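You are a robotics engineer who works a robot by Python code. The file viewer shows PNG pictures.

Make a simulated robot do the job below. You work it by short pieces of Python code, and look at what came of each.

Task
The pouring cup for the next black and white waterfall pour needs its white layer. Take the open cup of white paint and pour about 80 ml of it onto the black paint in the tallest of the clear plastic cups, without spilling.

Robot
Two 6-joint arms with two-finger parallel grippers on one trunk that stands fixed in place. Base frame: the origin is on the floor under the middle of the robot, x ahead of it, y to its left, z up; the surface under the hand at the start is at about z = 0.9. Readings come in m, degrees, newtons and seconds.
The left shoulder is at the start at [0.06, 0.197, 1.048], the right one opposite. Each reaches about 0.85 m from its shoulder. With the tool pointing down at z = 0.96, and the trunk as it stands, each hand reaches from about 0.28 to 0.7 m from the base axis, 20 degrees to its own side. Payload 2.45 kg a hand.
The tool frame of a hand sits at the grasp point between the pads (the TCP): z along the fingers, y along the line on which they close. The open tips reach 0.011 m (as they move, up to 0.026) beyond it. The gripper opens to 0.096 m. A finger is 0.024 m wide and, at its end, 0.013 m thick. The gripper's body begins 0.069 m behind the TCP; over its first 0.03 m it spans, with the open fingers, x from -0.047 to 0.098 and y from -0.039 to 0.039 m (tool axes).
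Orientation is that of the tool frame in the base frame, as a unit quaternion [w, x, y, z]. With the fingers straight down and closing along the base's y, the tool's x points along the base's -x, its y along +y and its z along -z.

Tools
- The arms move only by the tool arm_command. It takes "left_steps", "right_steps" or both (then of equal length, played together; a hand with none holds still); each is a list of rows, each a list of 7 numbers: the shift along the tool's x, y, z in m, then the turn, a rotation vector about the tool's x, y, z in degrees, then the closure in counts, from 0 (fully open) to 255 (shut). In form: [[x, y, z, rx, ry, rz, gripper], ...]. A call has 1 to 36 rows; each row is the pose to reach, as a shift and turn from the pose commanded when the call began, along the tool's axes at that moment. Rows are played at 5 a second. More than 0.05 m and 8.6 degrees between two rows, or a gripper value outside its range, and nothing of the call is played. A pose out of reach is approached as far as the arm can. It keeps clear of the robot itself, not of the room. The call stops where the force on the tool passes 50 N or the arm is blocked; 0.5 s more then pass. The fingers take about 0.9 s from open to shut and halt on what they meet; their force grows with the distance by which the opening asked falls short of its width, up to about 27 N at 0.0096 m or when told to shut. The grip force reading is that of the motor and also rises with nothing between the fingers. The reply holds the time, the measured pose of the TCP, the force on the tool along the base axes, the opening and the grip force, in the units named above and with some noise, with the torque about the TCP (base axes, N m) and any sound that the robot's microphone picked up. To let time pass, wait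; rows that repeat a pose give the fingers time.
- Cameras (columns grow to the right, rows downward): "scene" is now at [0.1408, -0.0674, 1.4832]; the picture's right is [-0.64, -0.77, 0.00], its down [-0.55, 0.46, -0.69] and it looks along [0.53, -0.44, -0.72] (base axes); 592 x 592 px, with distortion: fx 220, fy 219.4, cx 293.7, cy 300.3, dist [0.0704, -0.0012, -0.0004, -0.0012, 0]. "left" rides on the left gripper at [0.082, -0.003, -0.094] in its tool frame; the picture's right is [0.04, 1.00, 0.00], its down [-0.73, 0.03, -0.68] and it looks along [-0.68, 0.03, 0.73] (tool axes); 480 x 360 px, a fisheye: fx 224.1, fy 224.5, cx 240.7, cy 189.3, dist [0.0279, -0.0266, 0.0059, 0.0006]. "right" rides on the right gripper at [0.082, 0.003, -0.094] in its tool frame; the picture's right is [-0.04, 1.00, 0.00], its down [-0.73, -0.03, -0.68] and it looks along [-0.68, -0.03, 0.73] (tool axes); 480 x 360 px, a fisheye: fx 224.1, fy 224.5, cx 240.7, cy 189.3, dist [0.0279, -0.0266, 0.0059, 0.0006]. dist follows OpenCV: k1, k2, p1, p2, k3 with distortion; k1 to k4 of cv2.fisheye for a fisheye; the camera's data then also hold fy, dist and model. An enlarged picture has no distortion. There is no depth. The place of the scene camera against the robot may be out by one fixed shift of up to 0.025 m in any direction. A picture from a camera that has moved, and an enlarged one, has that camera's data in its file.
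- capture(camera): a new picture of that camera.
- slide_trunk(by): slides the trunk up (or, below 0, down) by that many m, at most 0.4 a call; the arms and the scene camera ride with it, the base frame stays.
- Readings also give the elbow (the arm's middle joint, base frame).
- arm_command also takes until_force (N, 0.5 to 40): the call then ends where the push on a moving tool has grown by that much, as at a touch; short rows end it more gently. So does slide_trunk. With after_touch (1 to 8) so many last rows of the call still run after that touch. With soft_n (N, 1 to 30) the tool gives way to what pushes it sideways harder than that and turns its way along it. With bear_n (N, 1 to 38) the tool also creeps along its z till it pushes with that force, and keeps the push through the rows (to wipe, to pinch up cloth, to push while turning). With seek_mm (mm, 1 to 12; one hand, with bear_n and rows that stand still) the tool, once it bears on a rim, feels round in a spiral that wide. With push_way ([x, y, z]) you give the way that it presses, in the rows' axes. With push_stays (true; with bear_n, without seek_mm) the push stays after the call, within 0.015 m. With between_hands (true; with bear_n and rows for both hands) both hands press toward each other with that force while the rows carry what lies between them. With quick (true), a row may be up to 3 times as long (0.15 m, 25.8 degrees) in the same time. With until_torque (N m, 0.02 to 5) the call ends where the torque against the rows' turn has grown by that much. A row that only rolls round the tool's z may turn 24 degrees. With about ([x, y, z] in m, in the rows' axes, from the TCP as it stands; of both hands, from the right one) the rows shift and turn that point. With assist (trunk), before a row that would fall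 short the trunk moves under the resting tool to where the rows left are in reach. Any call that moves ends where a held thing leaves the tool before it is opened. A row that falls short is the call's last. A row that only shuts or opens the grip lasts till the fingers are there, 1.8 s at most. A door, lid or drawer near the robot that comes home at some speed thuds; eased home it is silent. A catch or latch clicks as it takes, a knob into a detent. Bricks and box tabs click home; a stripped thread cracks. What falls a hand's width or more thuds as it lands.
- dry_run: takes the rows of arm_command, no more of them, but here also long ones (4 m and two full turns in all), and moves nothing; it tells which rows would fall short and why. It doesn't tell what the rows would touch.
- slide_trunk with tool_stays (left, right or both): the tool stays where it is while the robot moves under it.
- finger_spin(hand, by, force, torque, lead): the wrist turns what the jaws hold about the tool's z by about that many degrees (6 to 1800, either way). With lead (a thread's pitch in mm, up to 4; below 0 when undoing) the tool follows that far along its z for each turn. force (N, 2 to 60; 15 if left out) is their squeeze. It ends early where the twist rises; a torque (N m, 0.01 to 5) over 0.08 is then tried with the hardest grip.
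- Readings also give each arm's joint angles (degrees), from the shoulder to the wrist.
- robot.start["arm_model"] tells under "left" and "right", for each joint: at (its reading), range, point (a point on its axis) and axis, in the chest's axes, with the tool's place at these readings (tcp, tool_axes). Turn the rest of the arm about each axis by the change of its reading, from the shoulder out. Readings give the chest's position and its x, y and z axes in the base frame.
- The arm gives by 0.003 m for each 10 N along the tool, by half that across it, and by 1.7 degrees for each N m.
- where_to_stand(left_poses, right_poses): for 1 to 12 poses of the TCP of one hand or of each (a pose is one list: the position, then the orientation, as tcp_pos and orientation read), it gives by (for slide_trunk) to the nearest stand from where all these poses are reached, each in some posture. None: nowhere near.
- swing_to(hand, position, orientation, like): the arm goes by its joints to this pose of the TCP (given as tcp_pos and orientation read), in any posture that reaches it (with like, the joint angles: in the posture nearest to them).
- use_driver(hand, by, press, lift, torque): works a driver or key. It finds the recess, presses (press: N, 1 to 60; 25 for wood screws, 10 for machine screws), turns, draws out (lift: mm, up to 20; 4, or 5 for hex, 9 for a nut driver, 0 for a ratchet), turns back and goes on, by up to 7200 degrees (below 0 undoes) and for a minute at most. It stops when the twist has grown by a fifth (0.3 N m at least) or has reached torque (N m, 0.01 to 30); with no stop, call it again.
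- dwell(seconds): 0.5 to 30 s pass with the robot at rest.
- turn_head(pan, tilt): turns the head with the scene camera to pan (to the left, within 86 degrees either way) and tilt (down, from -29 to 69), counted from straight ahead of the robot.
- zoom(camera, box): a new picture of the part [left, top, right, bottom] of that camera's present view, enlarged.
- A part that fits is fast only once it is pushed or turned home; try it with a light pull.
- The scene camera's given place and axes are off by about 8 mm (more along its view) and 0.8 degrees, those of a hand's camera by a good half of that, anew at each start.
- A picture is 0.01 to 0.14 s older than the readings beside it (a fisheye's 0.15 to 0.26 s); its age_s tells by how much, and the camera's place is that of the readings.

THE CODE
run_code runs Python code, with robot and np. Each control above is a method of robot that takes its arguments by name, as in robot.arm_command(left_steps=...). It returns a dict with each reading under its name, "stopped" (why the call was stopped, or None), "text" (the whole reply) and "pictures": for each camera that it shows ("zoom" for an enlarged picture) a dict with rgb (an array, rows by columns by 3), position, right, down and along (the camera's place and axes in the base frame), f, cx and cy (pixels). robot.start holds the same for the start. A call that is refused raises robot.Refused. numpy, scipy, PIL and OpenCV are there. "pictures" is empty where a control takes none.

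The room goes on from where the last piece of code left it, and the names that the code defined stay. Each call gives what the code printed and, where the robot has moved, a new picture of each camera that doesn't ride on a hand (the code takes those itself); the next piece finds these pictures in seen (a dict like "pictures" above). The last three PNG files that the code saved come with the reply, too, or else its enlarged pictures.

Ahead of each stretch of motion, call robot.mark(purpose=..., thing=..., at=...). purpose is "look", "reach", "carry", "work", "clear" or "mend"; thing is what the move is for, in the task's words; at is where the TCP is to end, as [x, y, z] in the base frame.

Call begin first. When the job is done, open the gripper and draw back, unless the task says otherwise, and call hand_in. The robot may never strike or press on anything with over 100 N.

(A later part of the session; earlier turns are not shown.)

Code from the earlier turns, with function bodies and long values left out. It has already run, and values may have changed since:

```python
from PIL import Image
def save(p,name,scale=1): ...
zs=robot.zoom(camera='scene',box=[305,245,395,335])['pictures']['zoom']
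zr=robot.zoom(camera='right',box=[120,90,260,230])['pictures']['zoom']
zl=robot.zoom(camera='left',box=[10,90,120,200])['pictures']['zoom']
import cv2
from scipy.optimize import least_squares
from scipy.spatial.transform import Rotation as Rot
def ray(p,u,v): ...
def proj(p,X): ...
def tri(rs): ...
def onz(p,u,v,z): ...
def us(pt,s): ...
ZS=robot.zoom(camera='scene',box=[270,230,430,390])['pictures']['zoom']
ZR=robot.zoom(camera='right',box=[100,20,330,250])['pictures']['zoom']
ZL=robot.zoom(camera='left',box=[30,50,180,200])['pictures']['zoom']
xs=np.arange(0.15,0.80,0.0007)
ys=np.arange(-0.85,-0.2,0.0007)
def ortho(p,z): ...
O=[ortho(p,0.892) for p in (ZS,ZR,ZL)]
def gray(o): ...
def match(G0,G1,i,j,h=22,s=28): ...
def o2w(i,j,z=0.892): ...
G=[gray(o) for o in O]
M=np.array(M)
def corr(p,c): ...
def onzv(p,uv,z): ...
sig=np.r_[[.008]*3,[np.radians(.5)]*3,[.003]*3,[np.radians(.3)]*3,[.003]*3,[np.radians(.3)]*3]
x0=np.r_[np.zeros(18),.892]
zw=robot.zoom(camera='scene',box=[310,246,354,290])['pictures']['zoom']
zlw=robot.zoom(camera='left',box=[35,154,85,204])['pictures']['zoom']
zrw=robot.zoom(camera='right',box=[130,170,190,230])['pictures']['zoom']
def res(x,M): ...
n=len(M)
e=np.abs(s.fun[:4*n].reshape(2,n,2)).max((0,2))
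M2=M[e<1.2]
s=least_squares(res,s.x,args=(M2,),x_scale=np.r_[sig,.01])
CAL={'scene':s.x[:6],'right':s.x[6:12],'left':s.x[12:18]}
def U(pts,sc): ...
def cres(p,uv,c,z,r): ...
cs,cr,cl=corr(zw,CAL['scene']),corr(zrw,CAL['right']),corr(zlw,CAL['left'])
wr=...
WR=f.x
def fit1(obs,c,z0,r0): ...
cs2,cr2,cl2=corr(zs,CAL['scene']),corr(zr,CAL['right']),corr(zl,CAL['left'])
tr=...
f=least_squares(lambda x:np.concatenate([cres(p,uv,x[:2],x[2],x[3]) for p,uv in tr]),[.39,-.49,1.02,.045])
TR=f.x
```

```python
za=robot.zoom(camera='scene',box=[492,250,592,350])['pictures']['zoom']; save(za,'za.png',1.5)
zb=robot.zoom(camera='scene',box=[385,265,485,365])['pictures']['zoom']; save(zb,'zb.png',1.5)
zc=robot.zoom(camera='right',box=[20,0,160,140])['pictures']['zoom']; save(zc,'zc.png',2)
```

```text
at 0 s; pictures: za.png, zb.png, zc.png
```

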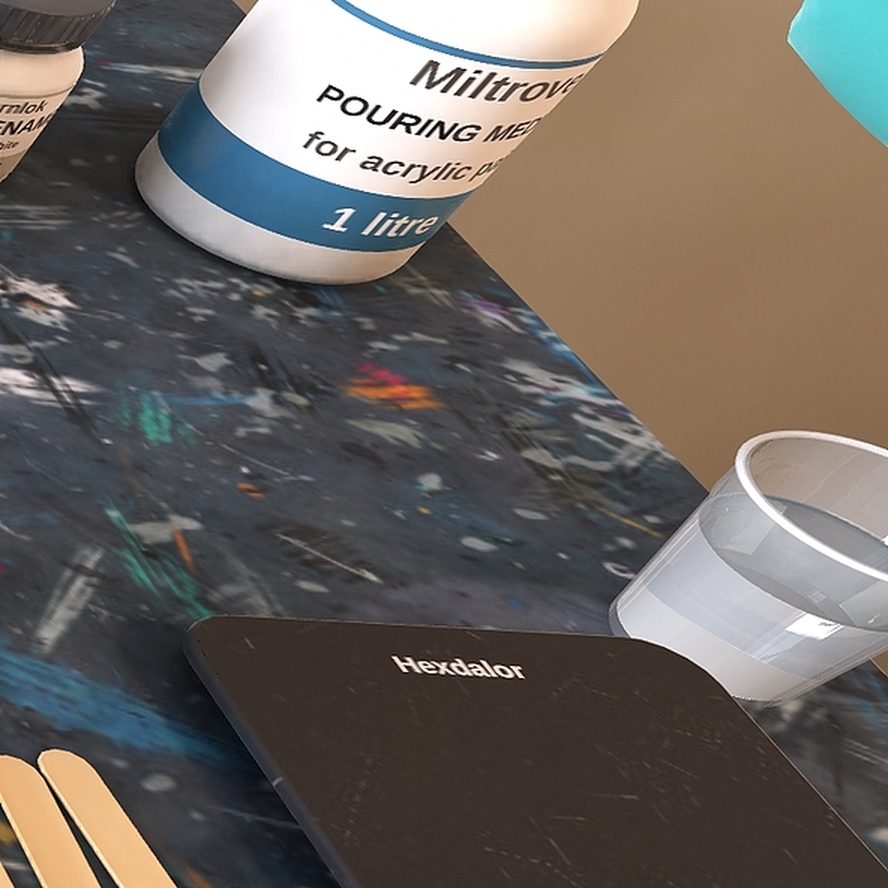

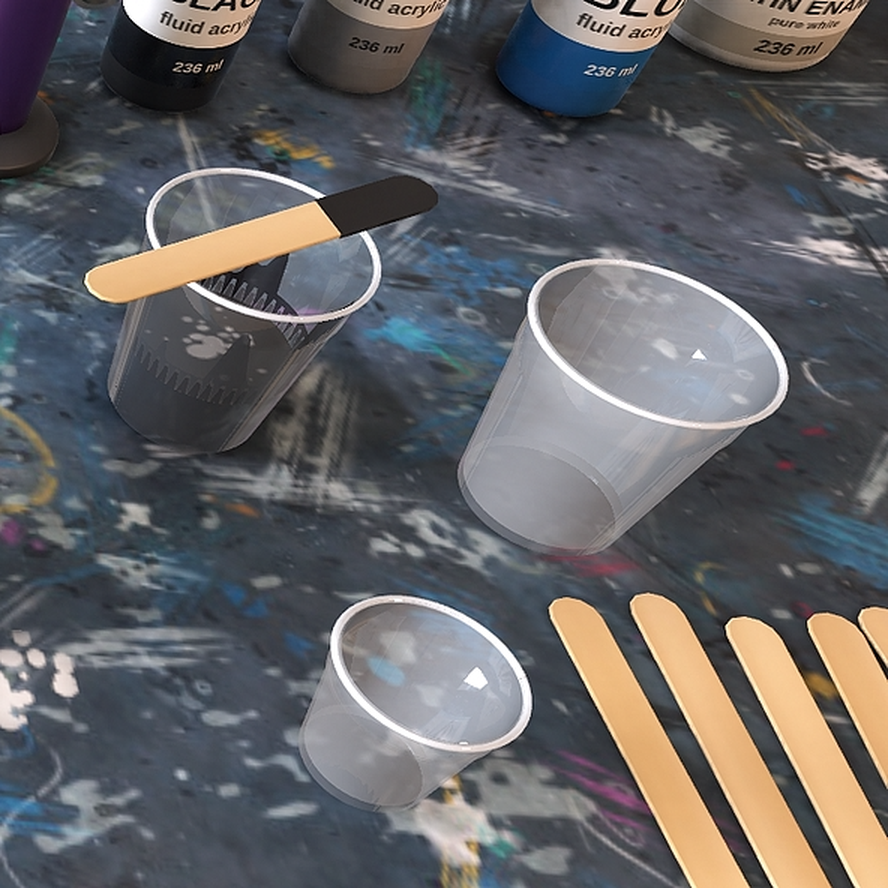

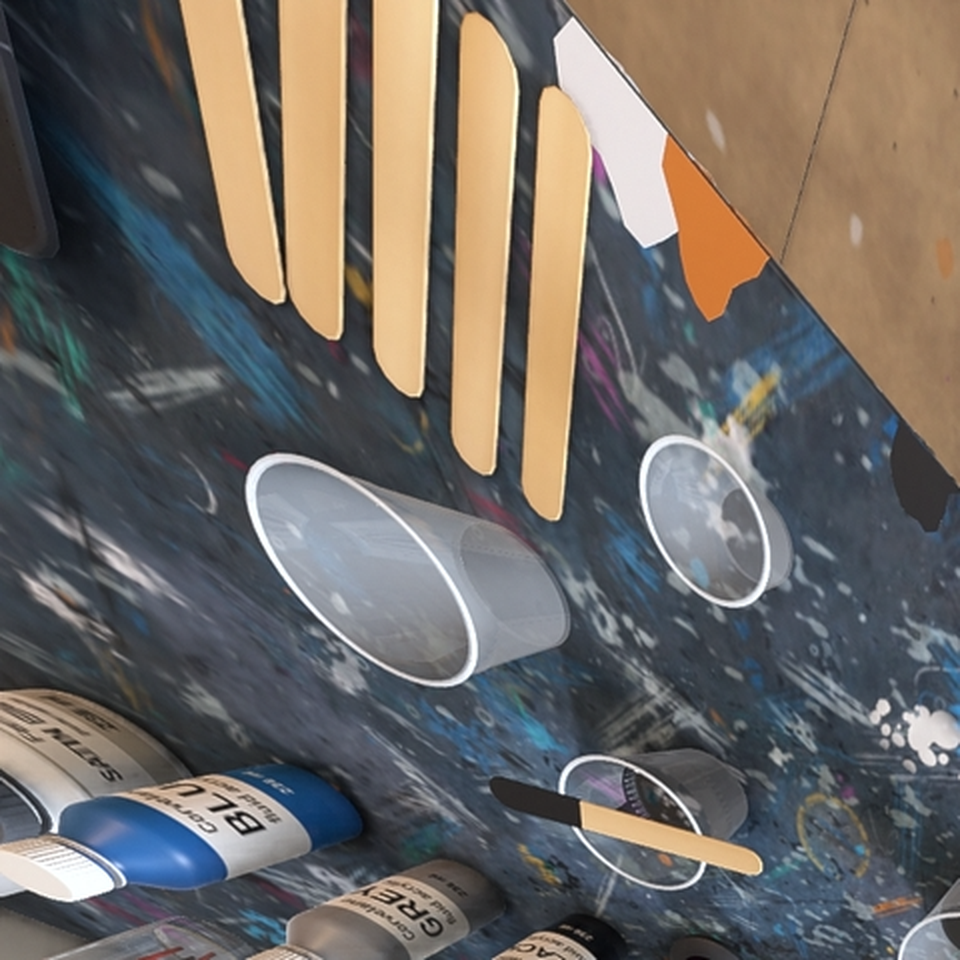

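```python
AM=robot.start['arm_model']['right']
CH=np.array(robot.start['chest position'])
def fk(q,pts=False):
    R=np.eye(3);t=np.zeros(3);P=[]
    for i in range(7):
        a=np.array(AM['axis'][i]);p=np.array(AM['point'][i])
        P.append(R@p+t+CH)
        Ri=Rot.from_rotvec(a*np.radians(q[i]-AM['at'][i])).as_matrix()
        t=t+R@(p-Ri@p);R=R@Ri
    X=R@np.array(AM['tcp'])+t+CH;RR=R@np.array(AM['tool_axes']).T
    return (X,RR,np.array(P)) if pts else (X,RR)
idx=[0,1,3,4,5,6]
def ik(X,R,q0):
    def f(v):
        q=np.zeros(7);q[idx]=v;x,r=fk(q)
        return np.r_[(x-X)*5,Rot.from_matrix(r@R.T).as_rotvec()]
    s=least_squares(f,np.array(q0)[idx]);q=np.zeros(7);q[idx]=s.x
    return q,np.abs(s.fun).max()
def Rtool(yaw,pitch):
    y,p=np.radians([yaw,pitch])
    z=np.array([np.cos(y)*np.cos(p),np.sin(y)*np.cos(p),-np.sin(p)])
    x=np.array([np.cos(y)*np.sin(p),np.sin(y)*np.sin(p),np.cos(p)])
    return np.stack([x,np.cross(z,x),z],1)
def q2R(q): return Rot.from_quat([q[1],q[2],q[3],q[0]]).as_matrix()
def slerp(R0,R1,s): return R0@Rot.from_rotvec(s*Rot.from_matrix(R0.T@R1).as_rotvec()).as_matrix()
X0=np.array(robot.start['right_tcp_pos']);R0=q2R(robot.start['right_orientation'])
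np.set_printoptions(precision=3,suppress=True,linewidth=200)
for gy,py in ((-80,-125),(-88,-125)):
    Rg=Rtool(gy,30);Xg=np.array([WR[0],WR[1],0.94])
    d=np.array([np.cos(np.radians(py)),np.sin(np.radians(py)),0]);T=np.array([TR[0],TR[1],0])
    way=[(X0,R0),(Xg-0.11*Rg[:,2],Rg),(Xg,Rg),(Xg+[0,0,.06],Rg),(T-.10*d+[0,0,1.03],Rtool(py,30)),(T-.07*d+[0,0,1.05],Rtool(py,70)),(T-.06*d+[0,0,1.06],Rtool(py,102))]
    q=np.array(AM['at']);print(gy,py)
    for (a,Ra),(b,Rb) in zip(way[:-1],way[1:]):
        for s_ in np.linspace(0,1,7)[1:]:
            q,e=ik(a+(b-a)*s_,slerp(Ra,Rb,s_),q)
            if s_ in(.5,1): P=fk(q,True)[2];print(q.round(0),round(e,3),'elbow',P[3],'wrist',P[5])
```

```text
-80 -125
[  9.  16.   0.  86. -53.  85. -45.] 0.0 elbow [ 0.182 -0.323  1.335] wrist [ 0.466 -0.357  1.3  ]
[ 14.  39.   0.  86. -94.  65. -60.] 0.0 elbow [ 0.291 -0.333  1.252] wrist [ 0.538 -0.346  1.106]
[ 20.  43.   0.  79. -97.  61. -62.] 0.0 elbow [ 0.301 -0.353  1.224] wrist [ 0.546 -0.393  1.078]
[ 25.  49.   0.  70. -97.  56. -66.] 0.0 elbow [ 0.312 -0.372  1.188] wrist [ 0.554 -0.44   1.051]
[ 24.  46.   0.  69. -95.  56. -70.] 0.0 elbow [ 0.305 -0.368  1.204] wrist [ 0.554 -0.44   1.081]
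[ 23.  44.   0.  68. -92.  57. -74.] 0.0 elbow [ 0.298 -0.365  1.217] wrist [ 0.554 -0.44   1.111]
[ 11.  41.   0.  79. -81.  85. -56.] 0.0 elbow [ 0.301 -0.321  1.248] wrist [ 0.562 -0.33   1.126]
[  2.  41.   0.  83. -62. 106. -38.] 0.0 elbow [ 0.305 -0.284  1.262] wrist [ 0.563 -0.249  1.141]
[  5.  29.   0.  86. -52.  93. -45.] 0.0 elbow [ 0.253 -0.308  1.3  ] wrist [ 0.526 -0.302  1.21 ]
[ 12.  19.   0.  87. -38.  81. -56.] 0.0 elbow [ 0.201 -0.33   1.323] wrist [ 0.479 -0.369  1.258]
[ 19.  14.   0.  88. -24.  74. -68.] 0.0 elbow [ 0.171 -0.342  1.331] wrist [ 0.441 -0.422  1.276]
[ 28.  12.   0.  87.  -6.  70. -83.] 0.0 elbow [ 0.15  -0.353  1.333] wrist [ 0.403 -0.477  1.277]
-88 -125
[  9.  19.   0.  81. -51.  89. -44.] 0.0 elbow [ 0.2   -0.323  1.327] wrist [ 0.483 -0.362  1.301]
[ 13.  45.   0.  73. -88.  73. -64.] 0.0 elbow [ 0.317 -0.323  1.225] wrist [ 0.578 -0.342  1.106]
[ 18.  49.   0.  68. -90.  68. -65.] 0.0 elbow [ 0.323 -0.344  1.199] wrist [ 0.579 -0.389  1.078]
[ 23.  54.   0.  60. -91.  63. -69.] 0.0 elbow [ 0.328 -0.363  1.166] wrist [ 0.581 -0.437  1.051]
[ 22.  51.   0.  59. -89.  64. -72.] 0.0 elbow [ 0.323 -0.361  1.181] wrist [ 0.581 -0.437  1.081]
[ 21.  49.   0.  58. -87.  65. -76.] 0.0 elbow [ 0.318 -0.358  1.194] wrist [ 0.581 -0.437  1.111]
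[ 11.  43.   0.  74. -79.  88. -57.] 0.0 elbow [ 0.31  -0.319  1.237] wrist [ 0.575 -0.334  1.126]
[  2.  41.   0.  83. -62. 106. -38.] 0.0 elbow [ 0.305 -0.284  1.262] wrist [ 0.563 -0.249  1.141]
[  5.  29.   0.  86. -52.  93. -45.] 0.0 elbow [ 0.253 -0.308  1.3  ] wrist [ 0.526 -0.302  1.21 ]
[ 12.  19.   0.  87. -38.  81. -56.] 0.0 elbow [ 0.201 -0.33   1.323] wrist [ 0.479 -0.369  1.258]
[ 19.  14.   0.  88. -24.  74. -68.] 0.0 elbow [ 0.171 -0.342  1.331] wrist [ 0.441 -0.422  1.276]
[ 28.  12.   0.  87.  -6.  70. -83.] 0.0 elbow [ 0.15  -0.353  1.333] wrist [ 0.403 -0.477  1.277]
at 0 s; pictures: none, as the robot has not moved
```

```python
CMD={'X':X0.copy(),'R':R0.copy()}
def rows_for(poses,g):
    X,R=CMD['X'],CMD['R'];rows=[]
    for k,(x,r) in enumerate(poses):
        gg=g[k] if hasattr(g,'__len__') else g
        rows.append([float(v) for v in np.r_[R.T@(x-X),np.degrees(Rot.from_matrix(R.T@r).as_rotvec()),gg]])
    return rows
def show(o):
    print({k:o[k] for k in ('stopped','time','right_tcp_pos','right_orientation','right_ft_force','right_moment','right_width','right_grasp_force','right_joint angles','chest position') if k in o})
def go(poses,g,**kw):
    global last
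    o=robot.arm_command(right_steps=rows_for(poses,g),**kw)
    if o['stopped'] is None: CMD['X'],CMD['R']=poses[-1][0].copy(),poses[-1][1].copy()
    else: print(o['text'])
    last=o;show(o)
    print('err',np.array(o['right_tcp_pos'])-CMD['X'],np.degrees(Rot.from_matrix(q2R(o['right_orientation'])@CMD['R'].T).as_rotvec()))
    return o
ss=lambda t:t*t*(3-2*t)
def bez(P,t):
    P=[np.array(p,float) for p in P]
    while len(P)>1: P=[a+(b-a)*t for a,b in zip(P[:-1],P[1:])]
    return P[0]
np.set_printoptions(precision=4,suppress=True,linewidth=200)
Rg=Rtool(-80,30);Xg=np.array([WR[0],WR[1],0.94]);Xp=Xg-0.10*Rg[:,2]
N=22
poses=[(bez([X0,[.42,-.39,1.19],Xp-.1*Rg[:,2],Xp],ss(k/N)),slerp(R0,Rg,ss(k/N))) for k in range(1,N+1)]
d=robot.dry_run(right_steps=rows_for(poses,0));print(d['text'])
```

```text
every row is in reach
at 0 s; pictures: scene
```

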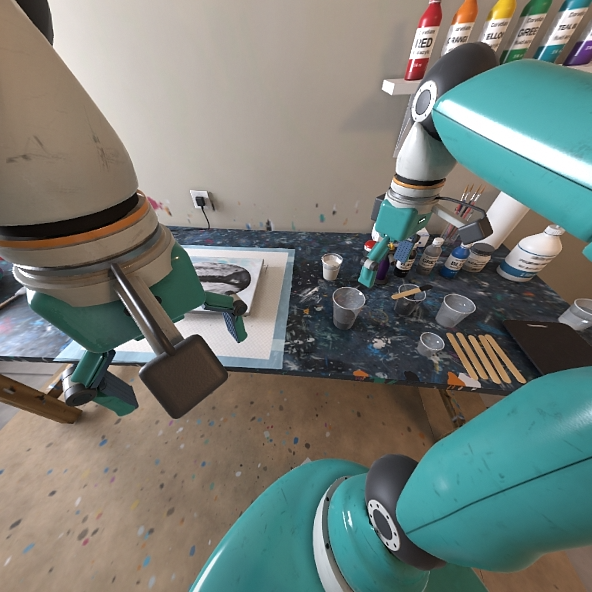

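```python
BOXT=[322,282,374,334]
T0=robot.zoom(camera='scene',box=BOXT)['pictures']['zoom']; save(T0,'t0.png',1.6)
TL0=robot.zoom(camera='left',box=[34,94,94,154])['pictures']['zoom']
robot.mark(purpose='reach',thing='open cup of white paint',at=Xg.tolist())
o=go(poses,0)
r1=robot.capture(camera='right')['pictures']['right']; save(r1,'r.png',2)
zr1=robot.zoom(camera='right',box=[150,60,330,240])['pictures']['zoom']; save(zr1,'zr.png',2)
```

```text
{'stopped': None, 'time': 4.9, 'right_tcp_pos': [0.5703, -0.5406, 0.9895], 'right_orientation': [0.321, 0.662, -0.558, 0.383], 'right_ft_force': [0.0, 0.1, 0.3], 'right_moment': [-0.02, -0.01, 0.0], 'right_width': 0.0961, 'right_grasp_force': 0.0, 'right_joint angles': [15.0, 39.6, 0.0, 85.5, -95.3, 64.9, -59.2], 'chest position': [0.0005, -0.0004, 1.0492]}
err [-0.0023  0.0029 -0.0005] [ 0.0377 -0.1345 -0.1749]
at 5 s; pictures: scene, t0.png, r.png, zr.png
```

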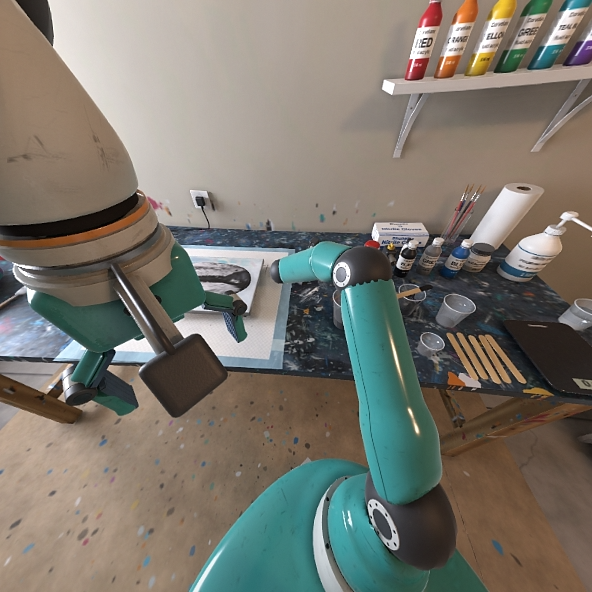

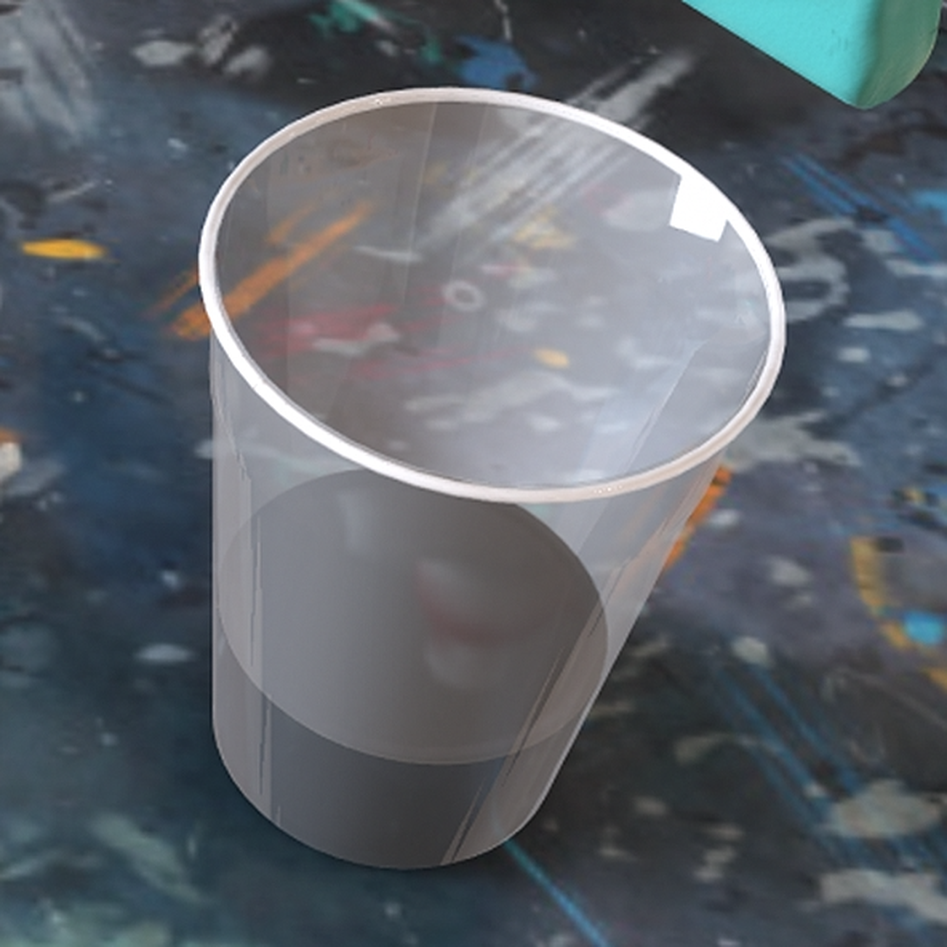

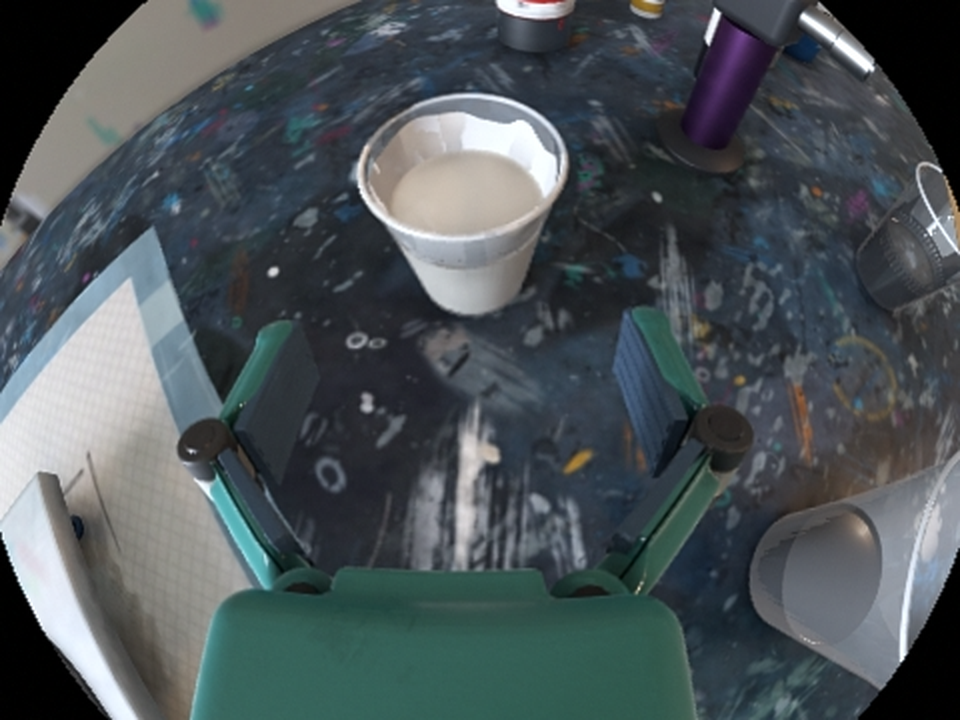

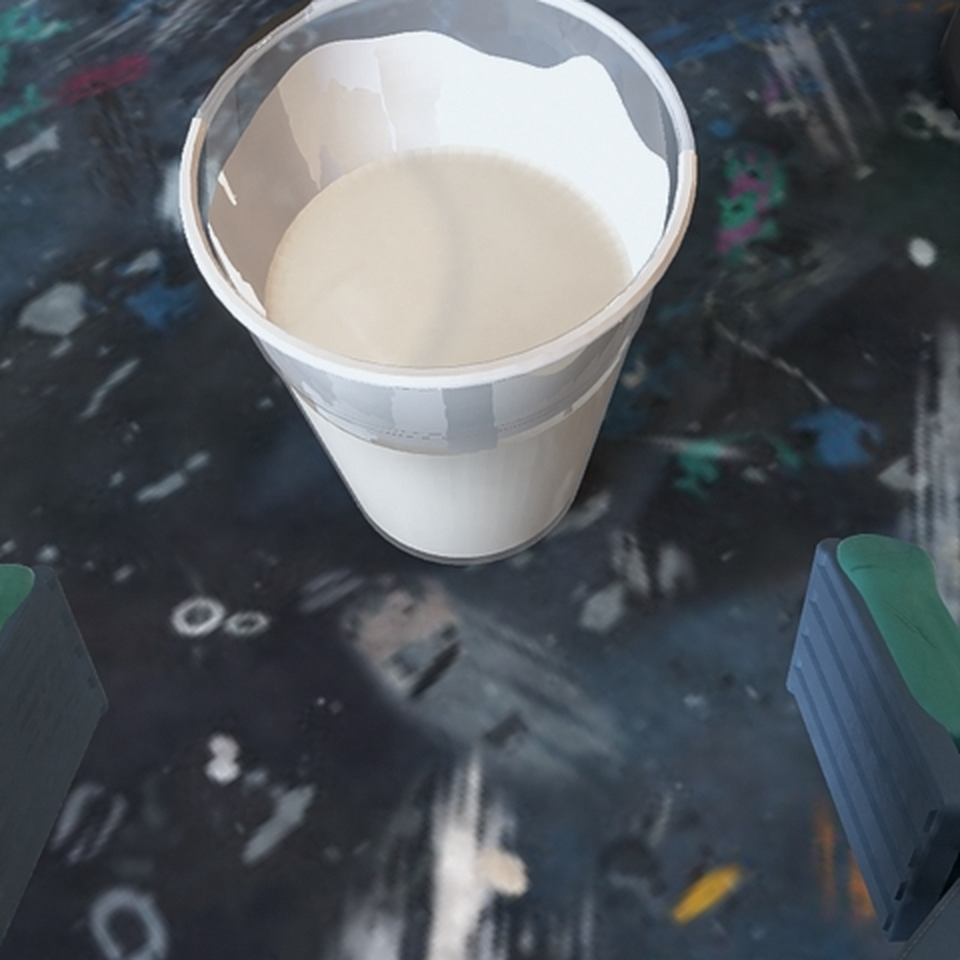

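```python
ZR1=robot.zoom(camera='right',box=[110,20,390,300])['pictures']['zoom']
zr1=robot.zoom(camera='right',box=[168,38,298,168])['pictures']['zoom']; save(zr1,'zr.png',2)
O3=ortho(ZR1,0.892);G3=gray(O3)
M3=[]
for i in range(60,880,16):
    for j in range(60,880,16):
        a=match(G[0],G3,i,j)
        if a: M3.append([proj(ZS,o2w(i,j))[0],proj(ZR1,o2w(*a))[0]])
M3=np.array(M3);print(M3.shape)
sig2=np.r_[sig,[.0012]*3,[np.radians(.15)]*3]
def res2(x,M3):
    a=res(x[:19],M2)
    c0=corr(ZS,x[:6]);c3=corr(ZR1,x[6:12]+x[19:25])
    return np.r_[((proj(c0,onzv(c3,M3[:,1],x[18]))-M3[:,0])/.5).ravel(),a,x[19:25]/sig2[18:]]
xs0=np.r_[s.x,np.zeros(6)];xsc=np.r_[sig,.01,sig2[18:]]
s2=least_squares(res2,xs0,args=(M3,),loss='cauchy',x_scale=xsc,f_scale=2)
e=np.abs(s2.fun[:2*len(M3)].reshape(-1,2)).max(1);M3=M3[e<1.2]
s2=least_squares(res2,s2.x,args=(M3,),x_scale=xsc)
print(len(M3),s2.x[:18].reshape(3,6),s2.x[18:],np.sqrt(np.diag(np.linalg.inv(s2.jac.T@s2.jac)))[18])
CAL={'scene':s2.x[:6],'right':s2.x[6:12],'left':s2.x[12:18],'right1':s2.x[6:12]+s2.x[19:]};ZT=s2.x[18]
```

```text
(481, 2, 2)
313 [[-0.0021 -0.003   0.0031  0.0005 -0.006   0.0101]
 [ 0.0022 -0.0027  0.0048 -0.0092  0.0018  0.0007]
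 [ 0.0019  0.0015 -0.0038  0.0078  0.0026 -0.0013]] [ 0.893   0.0004 -0.0002 -0.0001  0.0014  0.0001  0.0002] 0.002323677152545981
at 5 s; pictures: zr.png
```

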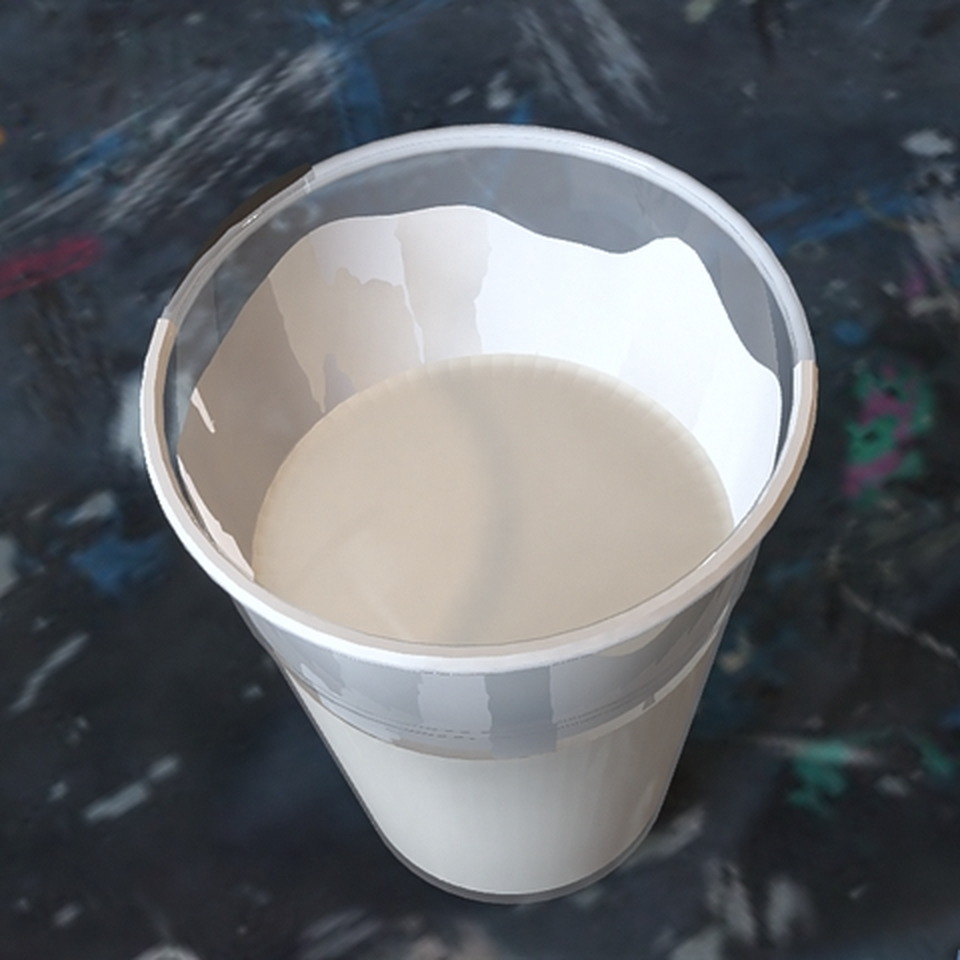

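```python
cs,cr,cl=corr(zw,CAL['scene']),corr(zrw,CAL['right']),corr(zlw,CAL['left']);c1=corr(zr1,CAL['right1'])
th=np.linspace(0,2*np.pi,1441)
def circ(c,z,r): return np.stack([c[0]+r*np.cos(th),c[1]+r*np.sin(th),np.full_like(th,z)],1)
def rays(p,uv):
    d=((uv[:,0]-p['cx'])/p['f'])[:,None]*p['right']+((uv[:,1]-p['cy'])/p['f'])[:,None]*p['down']+p['along']
    return d/np.linalg.norm(d,axis=1)[:,None]
def dres(p,uv,c,z,r,tube=0):
    C=circ(c,z,r)-p['position'];d=rays(p,uv)
    D=np.linalg.norm(np.cross(C[None],d[:,None]),axis=2).min(1)
    return D*np.sign(cres(p,uv,c,z,r))-tube
wr=[(cs,wr[0][1]),(cl,wr[1][1]),(cr,wr[2][1]),(c1,U([(140,410),(158,320),(400,135),(510,124),(640,150),(760,236),(818,385),(780,514),(680,614),(560,663),(450,672),(330,653),(220,587),(160,500)],2))]
f=least_squares(lambda x:np.concatenate([dres(p,uv,x[:2],x[2],x[3],.0014) for p,uv in wr]),WR,diff_step=1e-4);print('white rim',f.x,f.fun.std());WR=f.x
lv=[(cs,U([(305,468),(360,502),(420,520),(480,526),(560,516),(610,490),(636,458),(330,328),(380,308),(440,303),(520,317),(590,354)],1.6)),(cr,U([(420,615),(510,630),(600,610),(500,383),(580,420),(640,490)],2)),(c1,U([(252,550),(290,450),(380,382),(500,353),(620,380),(700,440),(733,520),(400,748),(490,758),(590,742),(660,702),(330,712)],2))]
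print('level',fit1(lv,WR[:2],.95,.03),fit1(lv[2:],WR[:2],.95,.03))
print('paint bottom',fit1([(cs,U([(290,665),(310,693),(360,722),(430,736),(500,727),(545,703),(562,680)],1.6)),(cr,U([(480,181),(540,182),(620,212),(670,257),(690,300)],2)),(c1,U([(395,845),(450,885),(510,894),(580,879),(635,838)],2))],WR[:2],.9,.025))
print('base',fit1([(cs,U([(284,672),(310,710),(360,739),(430,752),(500,744),(550,716),(567,690)],1.6)),(cr,U([(480,168),(540,167),(620,198),(675,250),(696,300)],2)),(c1,U([(390,852),(450,895),(510,904),(580,890),(640,843)],2))],WR[:2],.9,.025))
cs2,cr2,cl2=corr(zs,CAL['scene']),corr(zr,CAL['right']),corr(zl,CAL['left']);cT=corr(T0,CAL['scene'])
tr=[(cs2,tr[0][1]),(cr2,tr[1][1]),(cl2,tr[2][1]),(cT,U([(199,260),(235,168),(330,107),(450,87),(580,108),(700,172),(786,315),(745,425),(650,485),(530,503),(400,480),(280,415),(220,340)],1.6))]
f=least_squares(lambda x:np.concatenate([dres(p,uv,x[:2],x[2],x[3],.0014) for p,uv in tr]),TR,diff_step=1e-4);print('tall rim',f.x,f.fun.std());TR=f.x
bl=[(cT,U([(218,610),(245,675),(300,722),(380,755),(460,765),(540,748),(590,708),(608,640),(585,565),(530,512),(320,478),(260,512)],1.6)),(cr2,U([(486,290),(520,350),(605,384),(675,357),(590,181),(660,207)],2))]
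print('black level',fit1(bl,TR[:2],.92,.03),fit1(bl[:1],TR[:2],.92,.03))
print('tall base',fit1([(cT,U([(214,735),(240,797),(310,848),(410,869),(490,849),(535,808)],1.6)),(cr2,U([(540,170),(595,148),(660,168),(697,220)],2))],TR[:2],.9,.03))
Xn=np.array(last['right_tcp_pos']);print(Rg.T@(np.array([WR[0],WR[1],.94])-Xn))
```

```text
white rim [ 0.5886 -0.6263  0.9814  0.0381] 0.0004531301947843381
level (array([0.953 , 0.0333]), np.float64(0.0006437786357806034)) (array([0.953 , 0.0334]), np.float64(0.0006364571384377112))
paint bottom (array([0.8984, 0.0268]), np.float64(0.0003093201547197157))
base (array([0.8954, 0.0274]), np.float64(0.0005633780234957936))
tall rim [ 0.3955 -0.4861  1.0133  0.0457] 0.00044417927206313515
black level (array([0.93  , 0.0345]), np.float64(0.000588627576620029)) (array([0.9297, 0.0345]), np.float64(0.0005954267391029339))
tall base (array([0.8939, 0.0305]), np.float64(0.00043599897661867216))
[ 0.0009 -0.0032  0.1006]
at 5 s; pictures: none, as the robot has not moved
```

```python
CMD['X']=np.array(last['right_tcp_pos'])
Xg=np.array([WR[0],WR[1],0.939]);Xa=CMD['X'].copy()
N=9
poses=[(bez([Xa,Xg-.06*Rg[:,2],Xg],ss(k/N)),Rg) for k in range(1,N+1)]+[(Xg,Rg)]*3
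g=[0]*(N-1)+[20,50,72,88]
robot.mark(purpose='reach',thing='open cup of white paint',at=Xg.tolist())
o=go(poses,g)
r2=robot.capture(camera='right')['pictures']['right']; save(r2,'r.png',2)
```

```text
{'stopped': None, 'time': 8.3, 'right_tcp_pos': [0.5896, -0.6277, 0.9401], 'right_orientation': [0.321, 0.665, -0.555, 0.383], 'right_ft_force': [-0.2, -1.7, 2.3], 'right_moment': [-0.09, -0.04, 0.04], 'right_width': 0.0649, 'right_grasp_force': 4.8, 'right_joint angles': [24.5, 49.7, 0.0, 69.1, -97.4, 55.9, -65.6], 'chest position': [0.0006, -0.0005, 1.0492]}
err [ 0.001  -0.0014  0.0011] [0.0165 0.1077 0.2446]
at 8 s; pictures: scene, r.png
```

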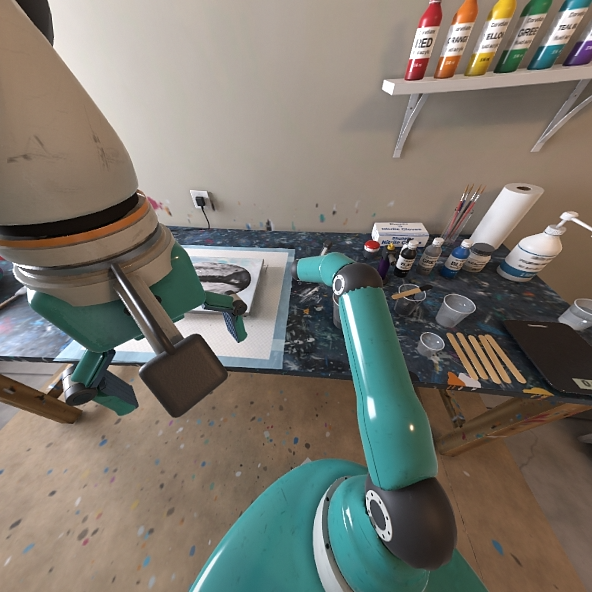

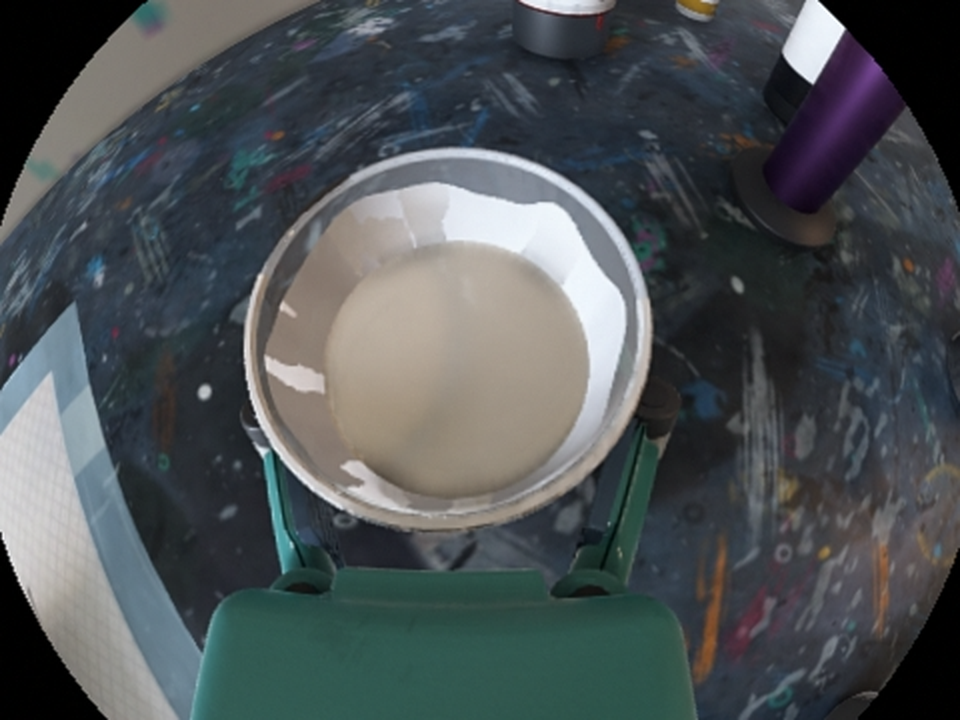

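```python
def circ3(c,n,r):
    n=n/np.linalg.norm(n);a=np.cross(n,[.3,.5,.1]);a/=np.linalg.norm(a);b=np.cross(n,a)
    return c+r*(np.cos(th)[:,None]*a+np.sin(th)[:,None]*b)
def fitrim(p,uv,c0,n0,r=None,tube=.0014):
    r=r or WR[3]
    d=np.array([ray(p,*q)[1] for q in uv]);o=p['position']
    a=np.cross(n0,[.3,.5,.1]);a/=np.linalg.norm(a);b=np.cross(n0,a)
    def F(x):
        n=n0+x[3]*a+x[4]*b;n=n/np.linalg.norm(n)
        C=circ3(x[:3],n,r)-o
        D=np.linalg.norm(np.cross(C[None],d[:,None]),axis=2).min(1)
        W=o+d*(((x[:3]-o)@n)/(d@n))[:,None]
        return D*np.sign(np.linalg.norm(W-x[:3],axis=1)-r)-tube
    f=least_squares(F,np.r_[c0,0,0]);n=n0+f.x[3]*a+f.x[4]*b
    return f.x[:3],n/np.linalg.norm(n),f.fun.std()
uv=U([(245,345),(264,264),(340,183),(450,148),(560,172),(630,245),(652,330),(620,440),(540,510),(440,532),(340,505),(270,435)],2)
c,n,e=fitrim(corr(r2,CAL['right1']),uv,WR[:3],np.array([0,0,1.]));print(c,n,e)
print(Rg.T@(c-np.array(last['right_tcp_pos'])))
zr2=robot.zoom(camera='right',box=[110,55,340,285])['pictures']['zoom']; save(zr2,'zr.png',2)
zl2=robot.zoom(camera='left',box=[10,120,130,240])['pictures']['zoom']; save(zl2,'zl.png',2)
```

```text
[ 0.594  -0.6254  0.9805] [-0.0097  0.0329  0.9994] 0.00022258505495956793
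[ 0.0342 -0.0048 -0.0214]
at 8 s; pictures: zr.png, zl.png
```

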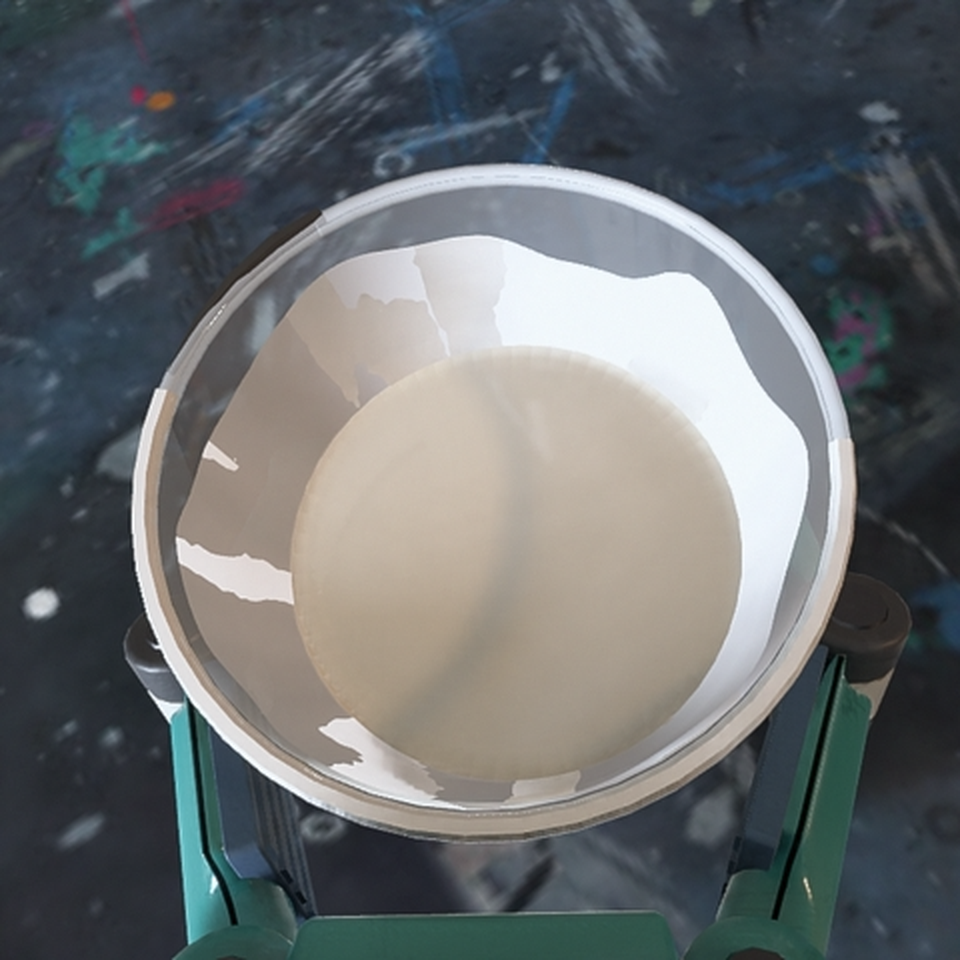

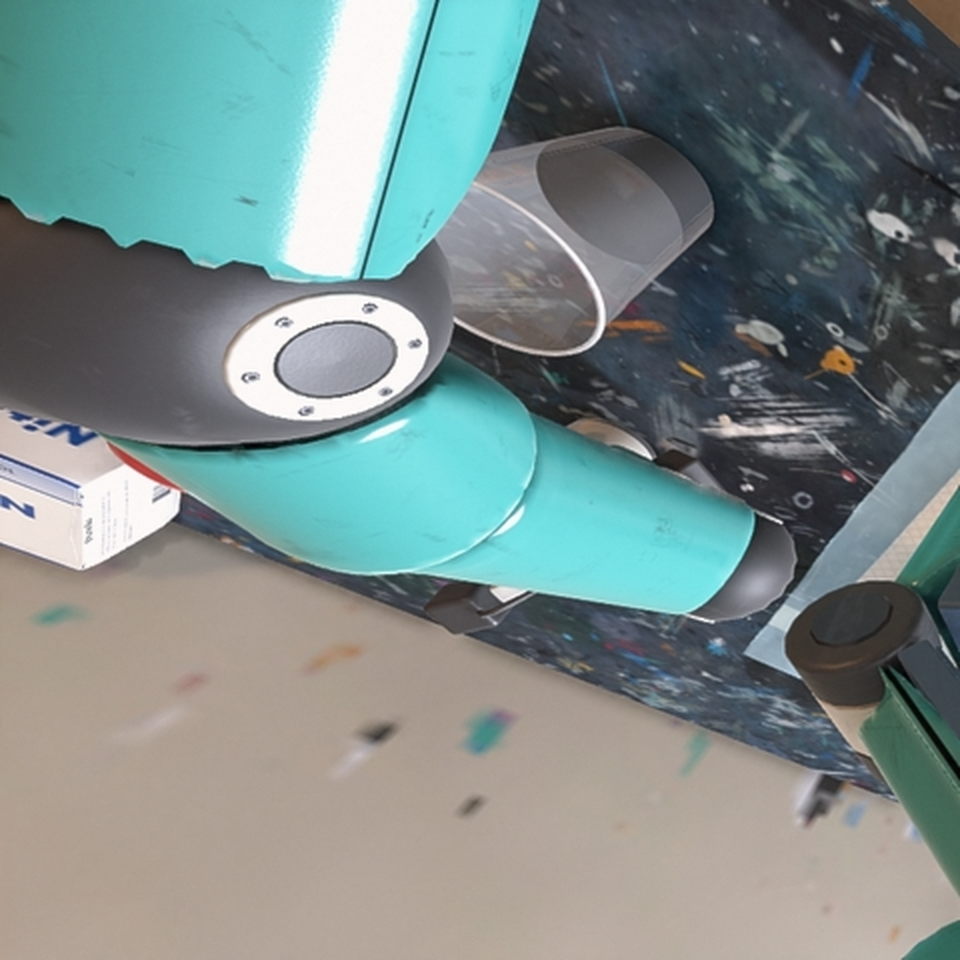

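```python
p=corr(zr2,CAL['right1'])
uv=U([(132,520),(157,390),(400,180),(520,163),(640,184),(760,262),(835,375),(857,490),(820,640),(720,768),(600,830),(490,843),(360,821),(240,752),(160,645)],2)
c,n,e=fitrim(p,uv,WR[:3],np.array([0,0,1.]));print(c,n,e)
uvl=U([(291,570),(320,460),(400,378),(525,346),(640,380),(715,460),(742,555),(715,665),(630,750),(510,781),(400,752),(320,675)],2)
f=least_squares(lambda x:cres(p,uvl,x[:2],x[2],.0333),[.59,-.62,.95]);print(f.x,(c-f.x)/np.linalg.norm(c-f.x),np.linalg.norm(c-f.x))
robot.mark(purpose='carry',thing='open cup of white paint',at=(Xg+[0,0,.05]).tolist())
N=6
poses=[(Xg,Rg)]+[(Xg+np.array([0,0,.05])*ss(k/N),Rg) for k in range(1,N+1)]
GR=99
o=go(poses,GR)
zr3=robot.zoom(camera='right',box=[110,55,340,285])['pictures']['zoom']; save(zr3,'zr.png',2)
```

```text
[ 0.594  -0.6249  0.9806] [-0.0103  0.0425  0.999 ] 0.00017156604235873458
[ 0.5943 -0.6255  0.9525] [-0.0082  0.0206  0.9998] 0.028101889448912436
{'stopped': None, 'time': 10.8, 'right_tcp_pos': [0.5906, -0.6294, 0.9886], 'right_orientation': [0.321, 0.665, -0.555, 0.382], 'right_ft_force': [0.6, -0.1, -1.8], 'right_moment': [0.04, -0.01, 0.0], 'right_width': 0.0635, 'right_grasp_force': 11.7, 'right_joint angles': [23.0, 45.2, 0.0, 68.3, -93.1, 56.8, -72.1], 'chest position': [0.0008, -0.0006, 1.0492]}
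err [ 0.002  -0.0031 -0.0004] [0.0803 0.1838 0.2079]
at 11 s; pictures: scene, zr.png
```

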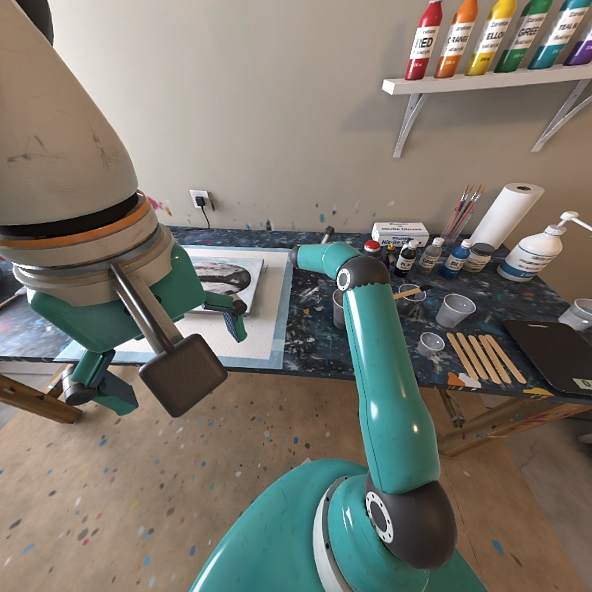

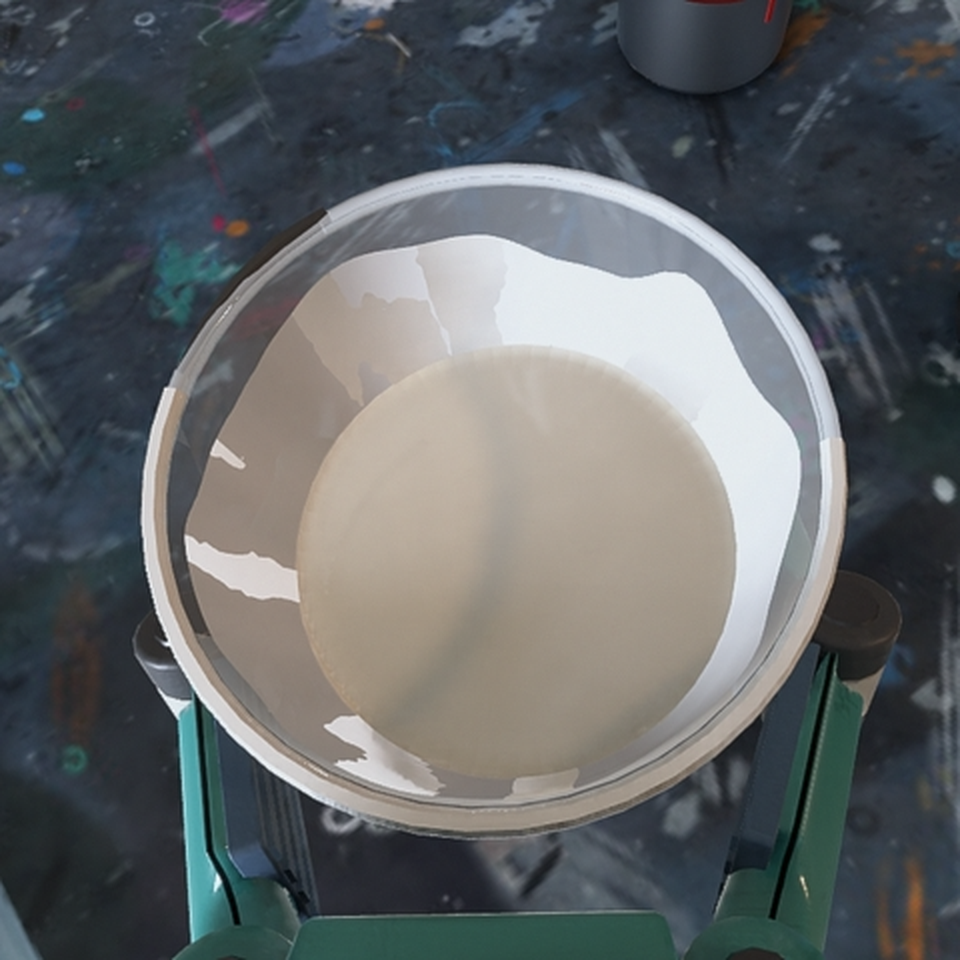

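```python
# lateral camera offset from the gripper's own symmetry
Xt=np.array(last['right_tcp_pos']);Rt=q2R(last['right_orientation'])
p=corr(zr3,CAL['right1'])
def ontoolx(p,uv,x,Xt,Rt):
    o,d=ray(p,*uv);o=Rt.T@(o-Xt);d=Rt.T@d;return o+d*(x-o[0])/d[0]
print([ontoolx(p,q,.018,Xt,Rt) for q in U([(298,918),(668,913)],2)])
Xq=np.array([0.5703,-0.5406,0.9895]);Rq=q2R([0.321,0.662,-0.558,0.383])
print([ontoolx(corr(r1,CAL['right1']),q,.012,Xq,Rq) for q in U([(203,438),(724,428),(298,322),(626,311),(337,570),(541,571)],2)])
def Vrem(t,head=0,rb=.0268,rt=.0368,H=.0836):
    t=np.radians(t);z=(np.arange(400)+.5)/400*H;r=rb+(rt-rb)*z/H
    xm=rt-((H-z)*np.cos(t)+head)/np.sin(t);u=np.clip(xm/r,-1,1)
    return (r*r*(np.arccos(u)-u*np.sqrt(1-u*u))).sum()*H/400*1e6
for t in (35,38,40,42,45,50,55,58,60,62,64,66,68,70): print(t,round(Vrem(t),1),round(Vrem(t,.002),1),round(Vrem(t,.004),1))
```

```text
[array([ 0.018 , -0.0182, -0.0635]), array([ 0.018 ,  0.0129, -0.0637])]
[array([ 0.012 , -0.0618, -0.0319]), array([ 0.012 ,  0.0547, -0.0323]), array([ 0.012 , -0.0502,  0.0116]), array([0.012 , 0.0426, 0.0111]), array([ 0.012 , -0.0216, -0.0604]), array([ 0.012 ,  0.0122, -0.0602])]
35 170.6 179.4 188.1
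38 160.8 169.8 178.7
40 154.0 163.2 172.2
42 146.9 156.2 165.4
45 135.7 145.3 154.8
50 115.1 125.2 135.3
55 91.8 102.3 113.0
58 77.6 87.8 98.4
60 68.4 78.4 88.8
62 59.7 69.3 79.5
64 51.4 60.6 70.5
66 43.5 52.4 61.8
68 36.1 44.5 53.6
70 29.2 37.1 45.8
at 11 s; pictures: none, as the robot has not moved
```

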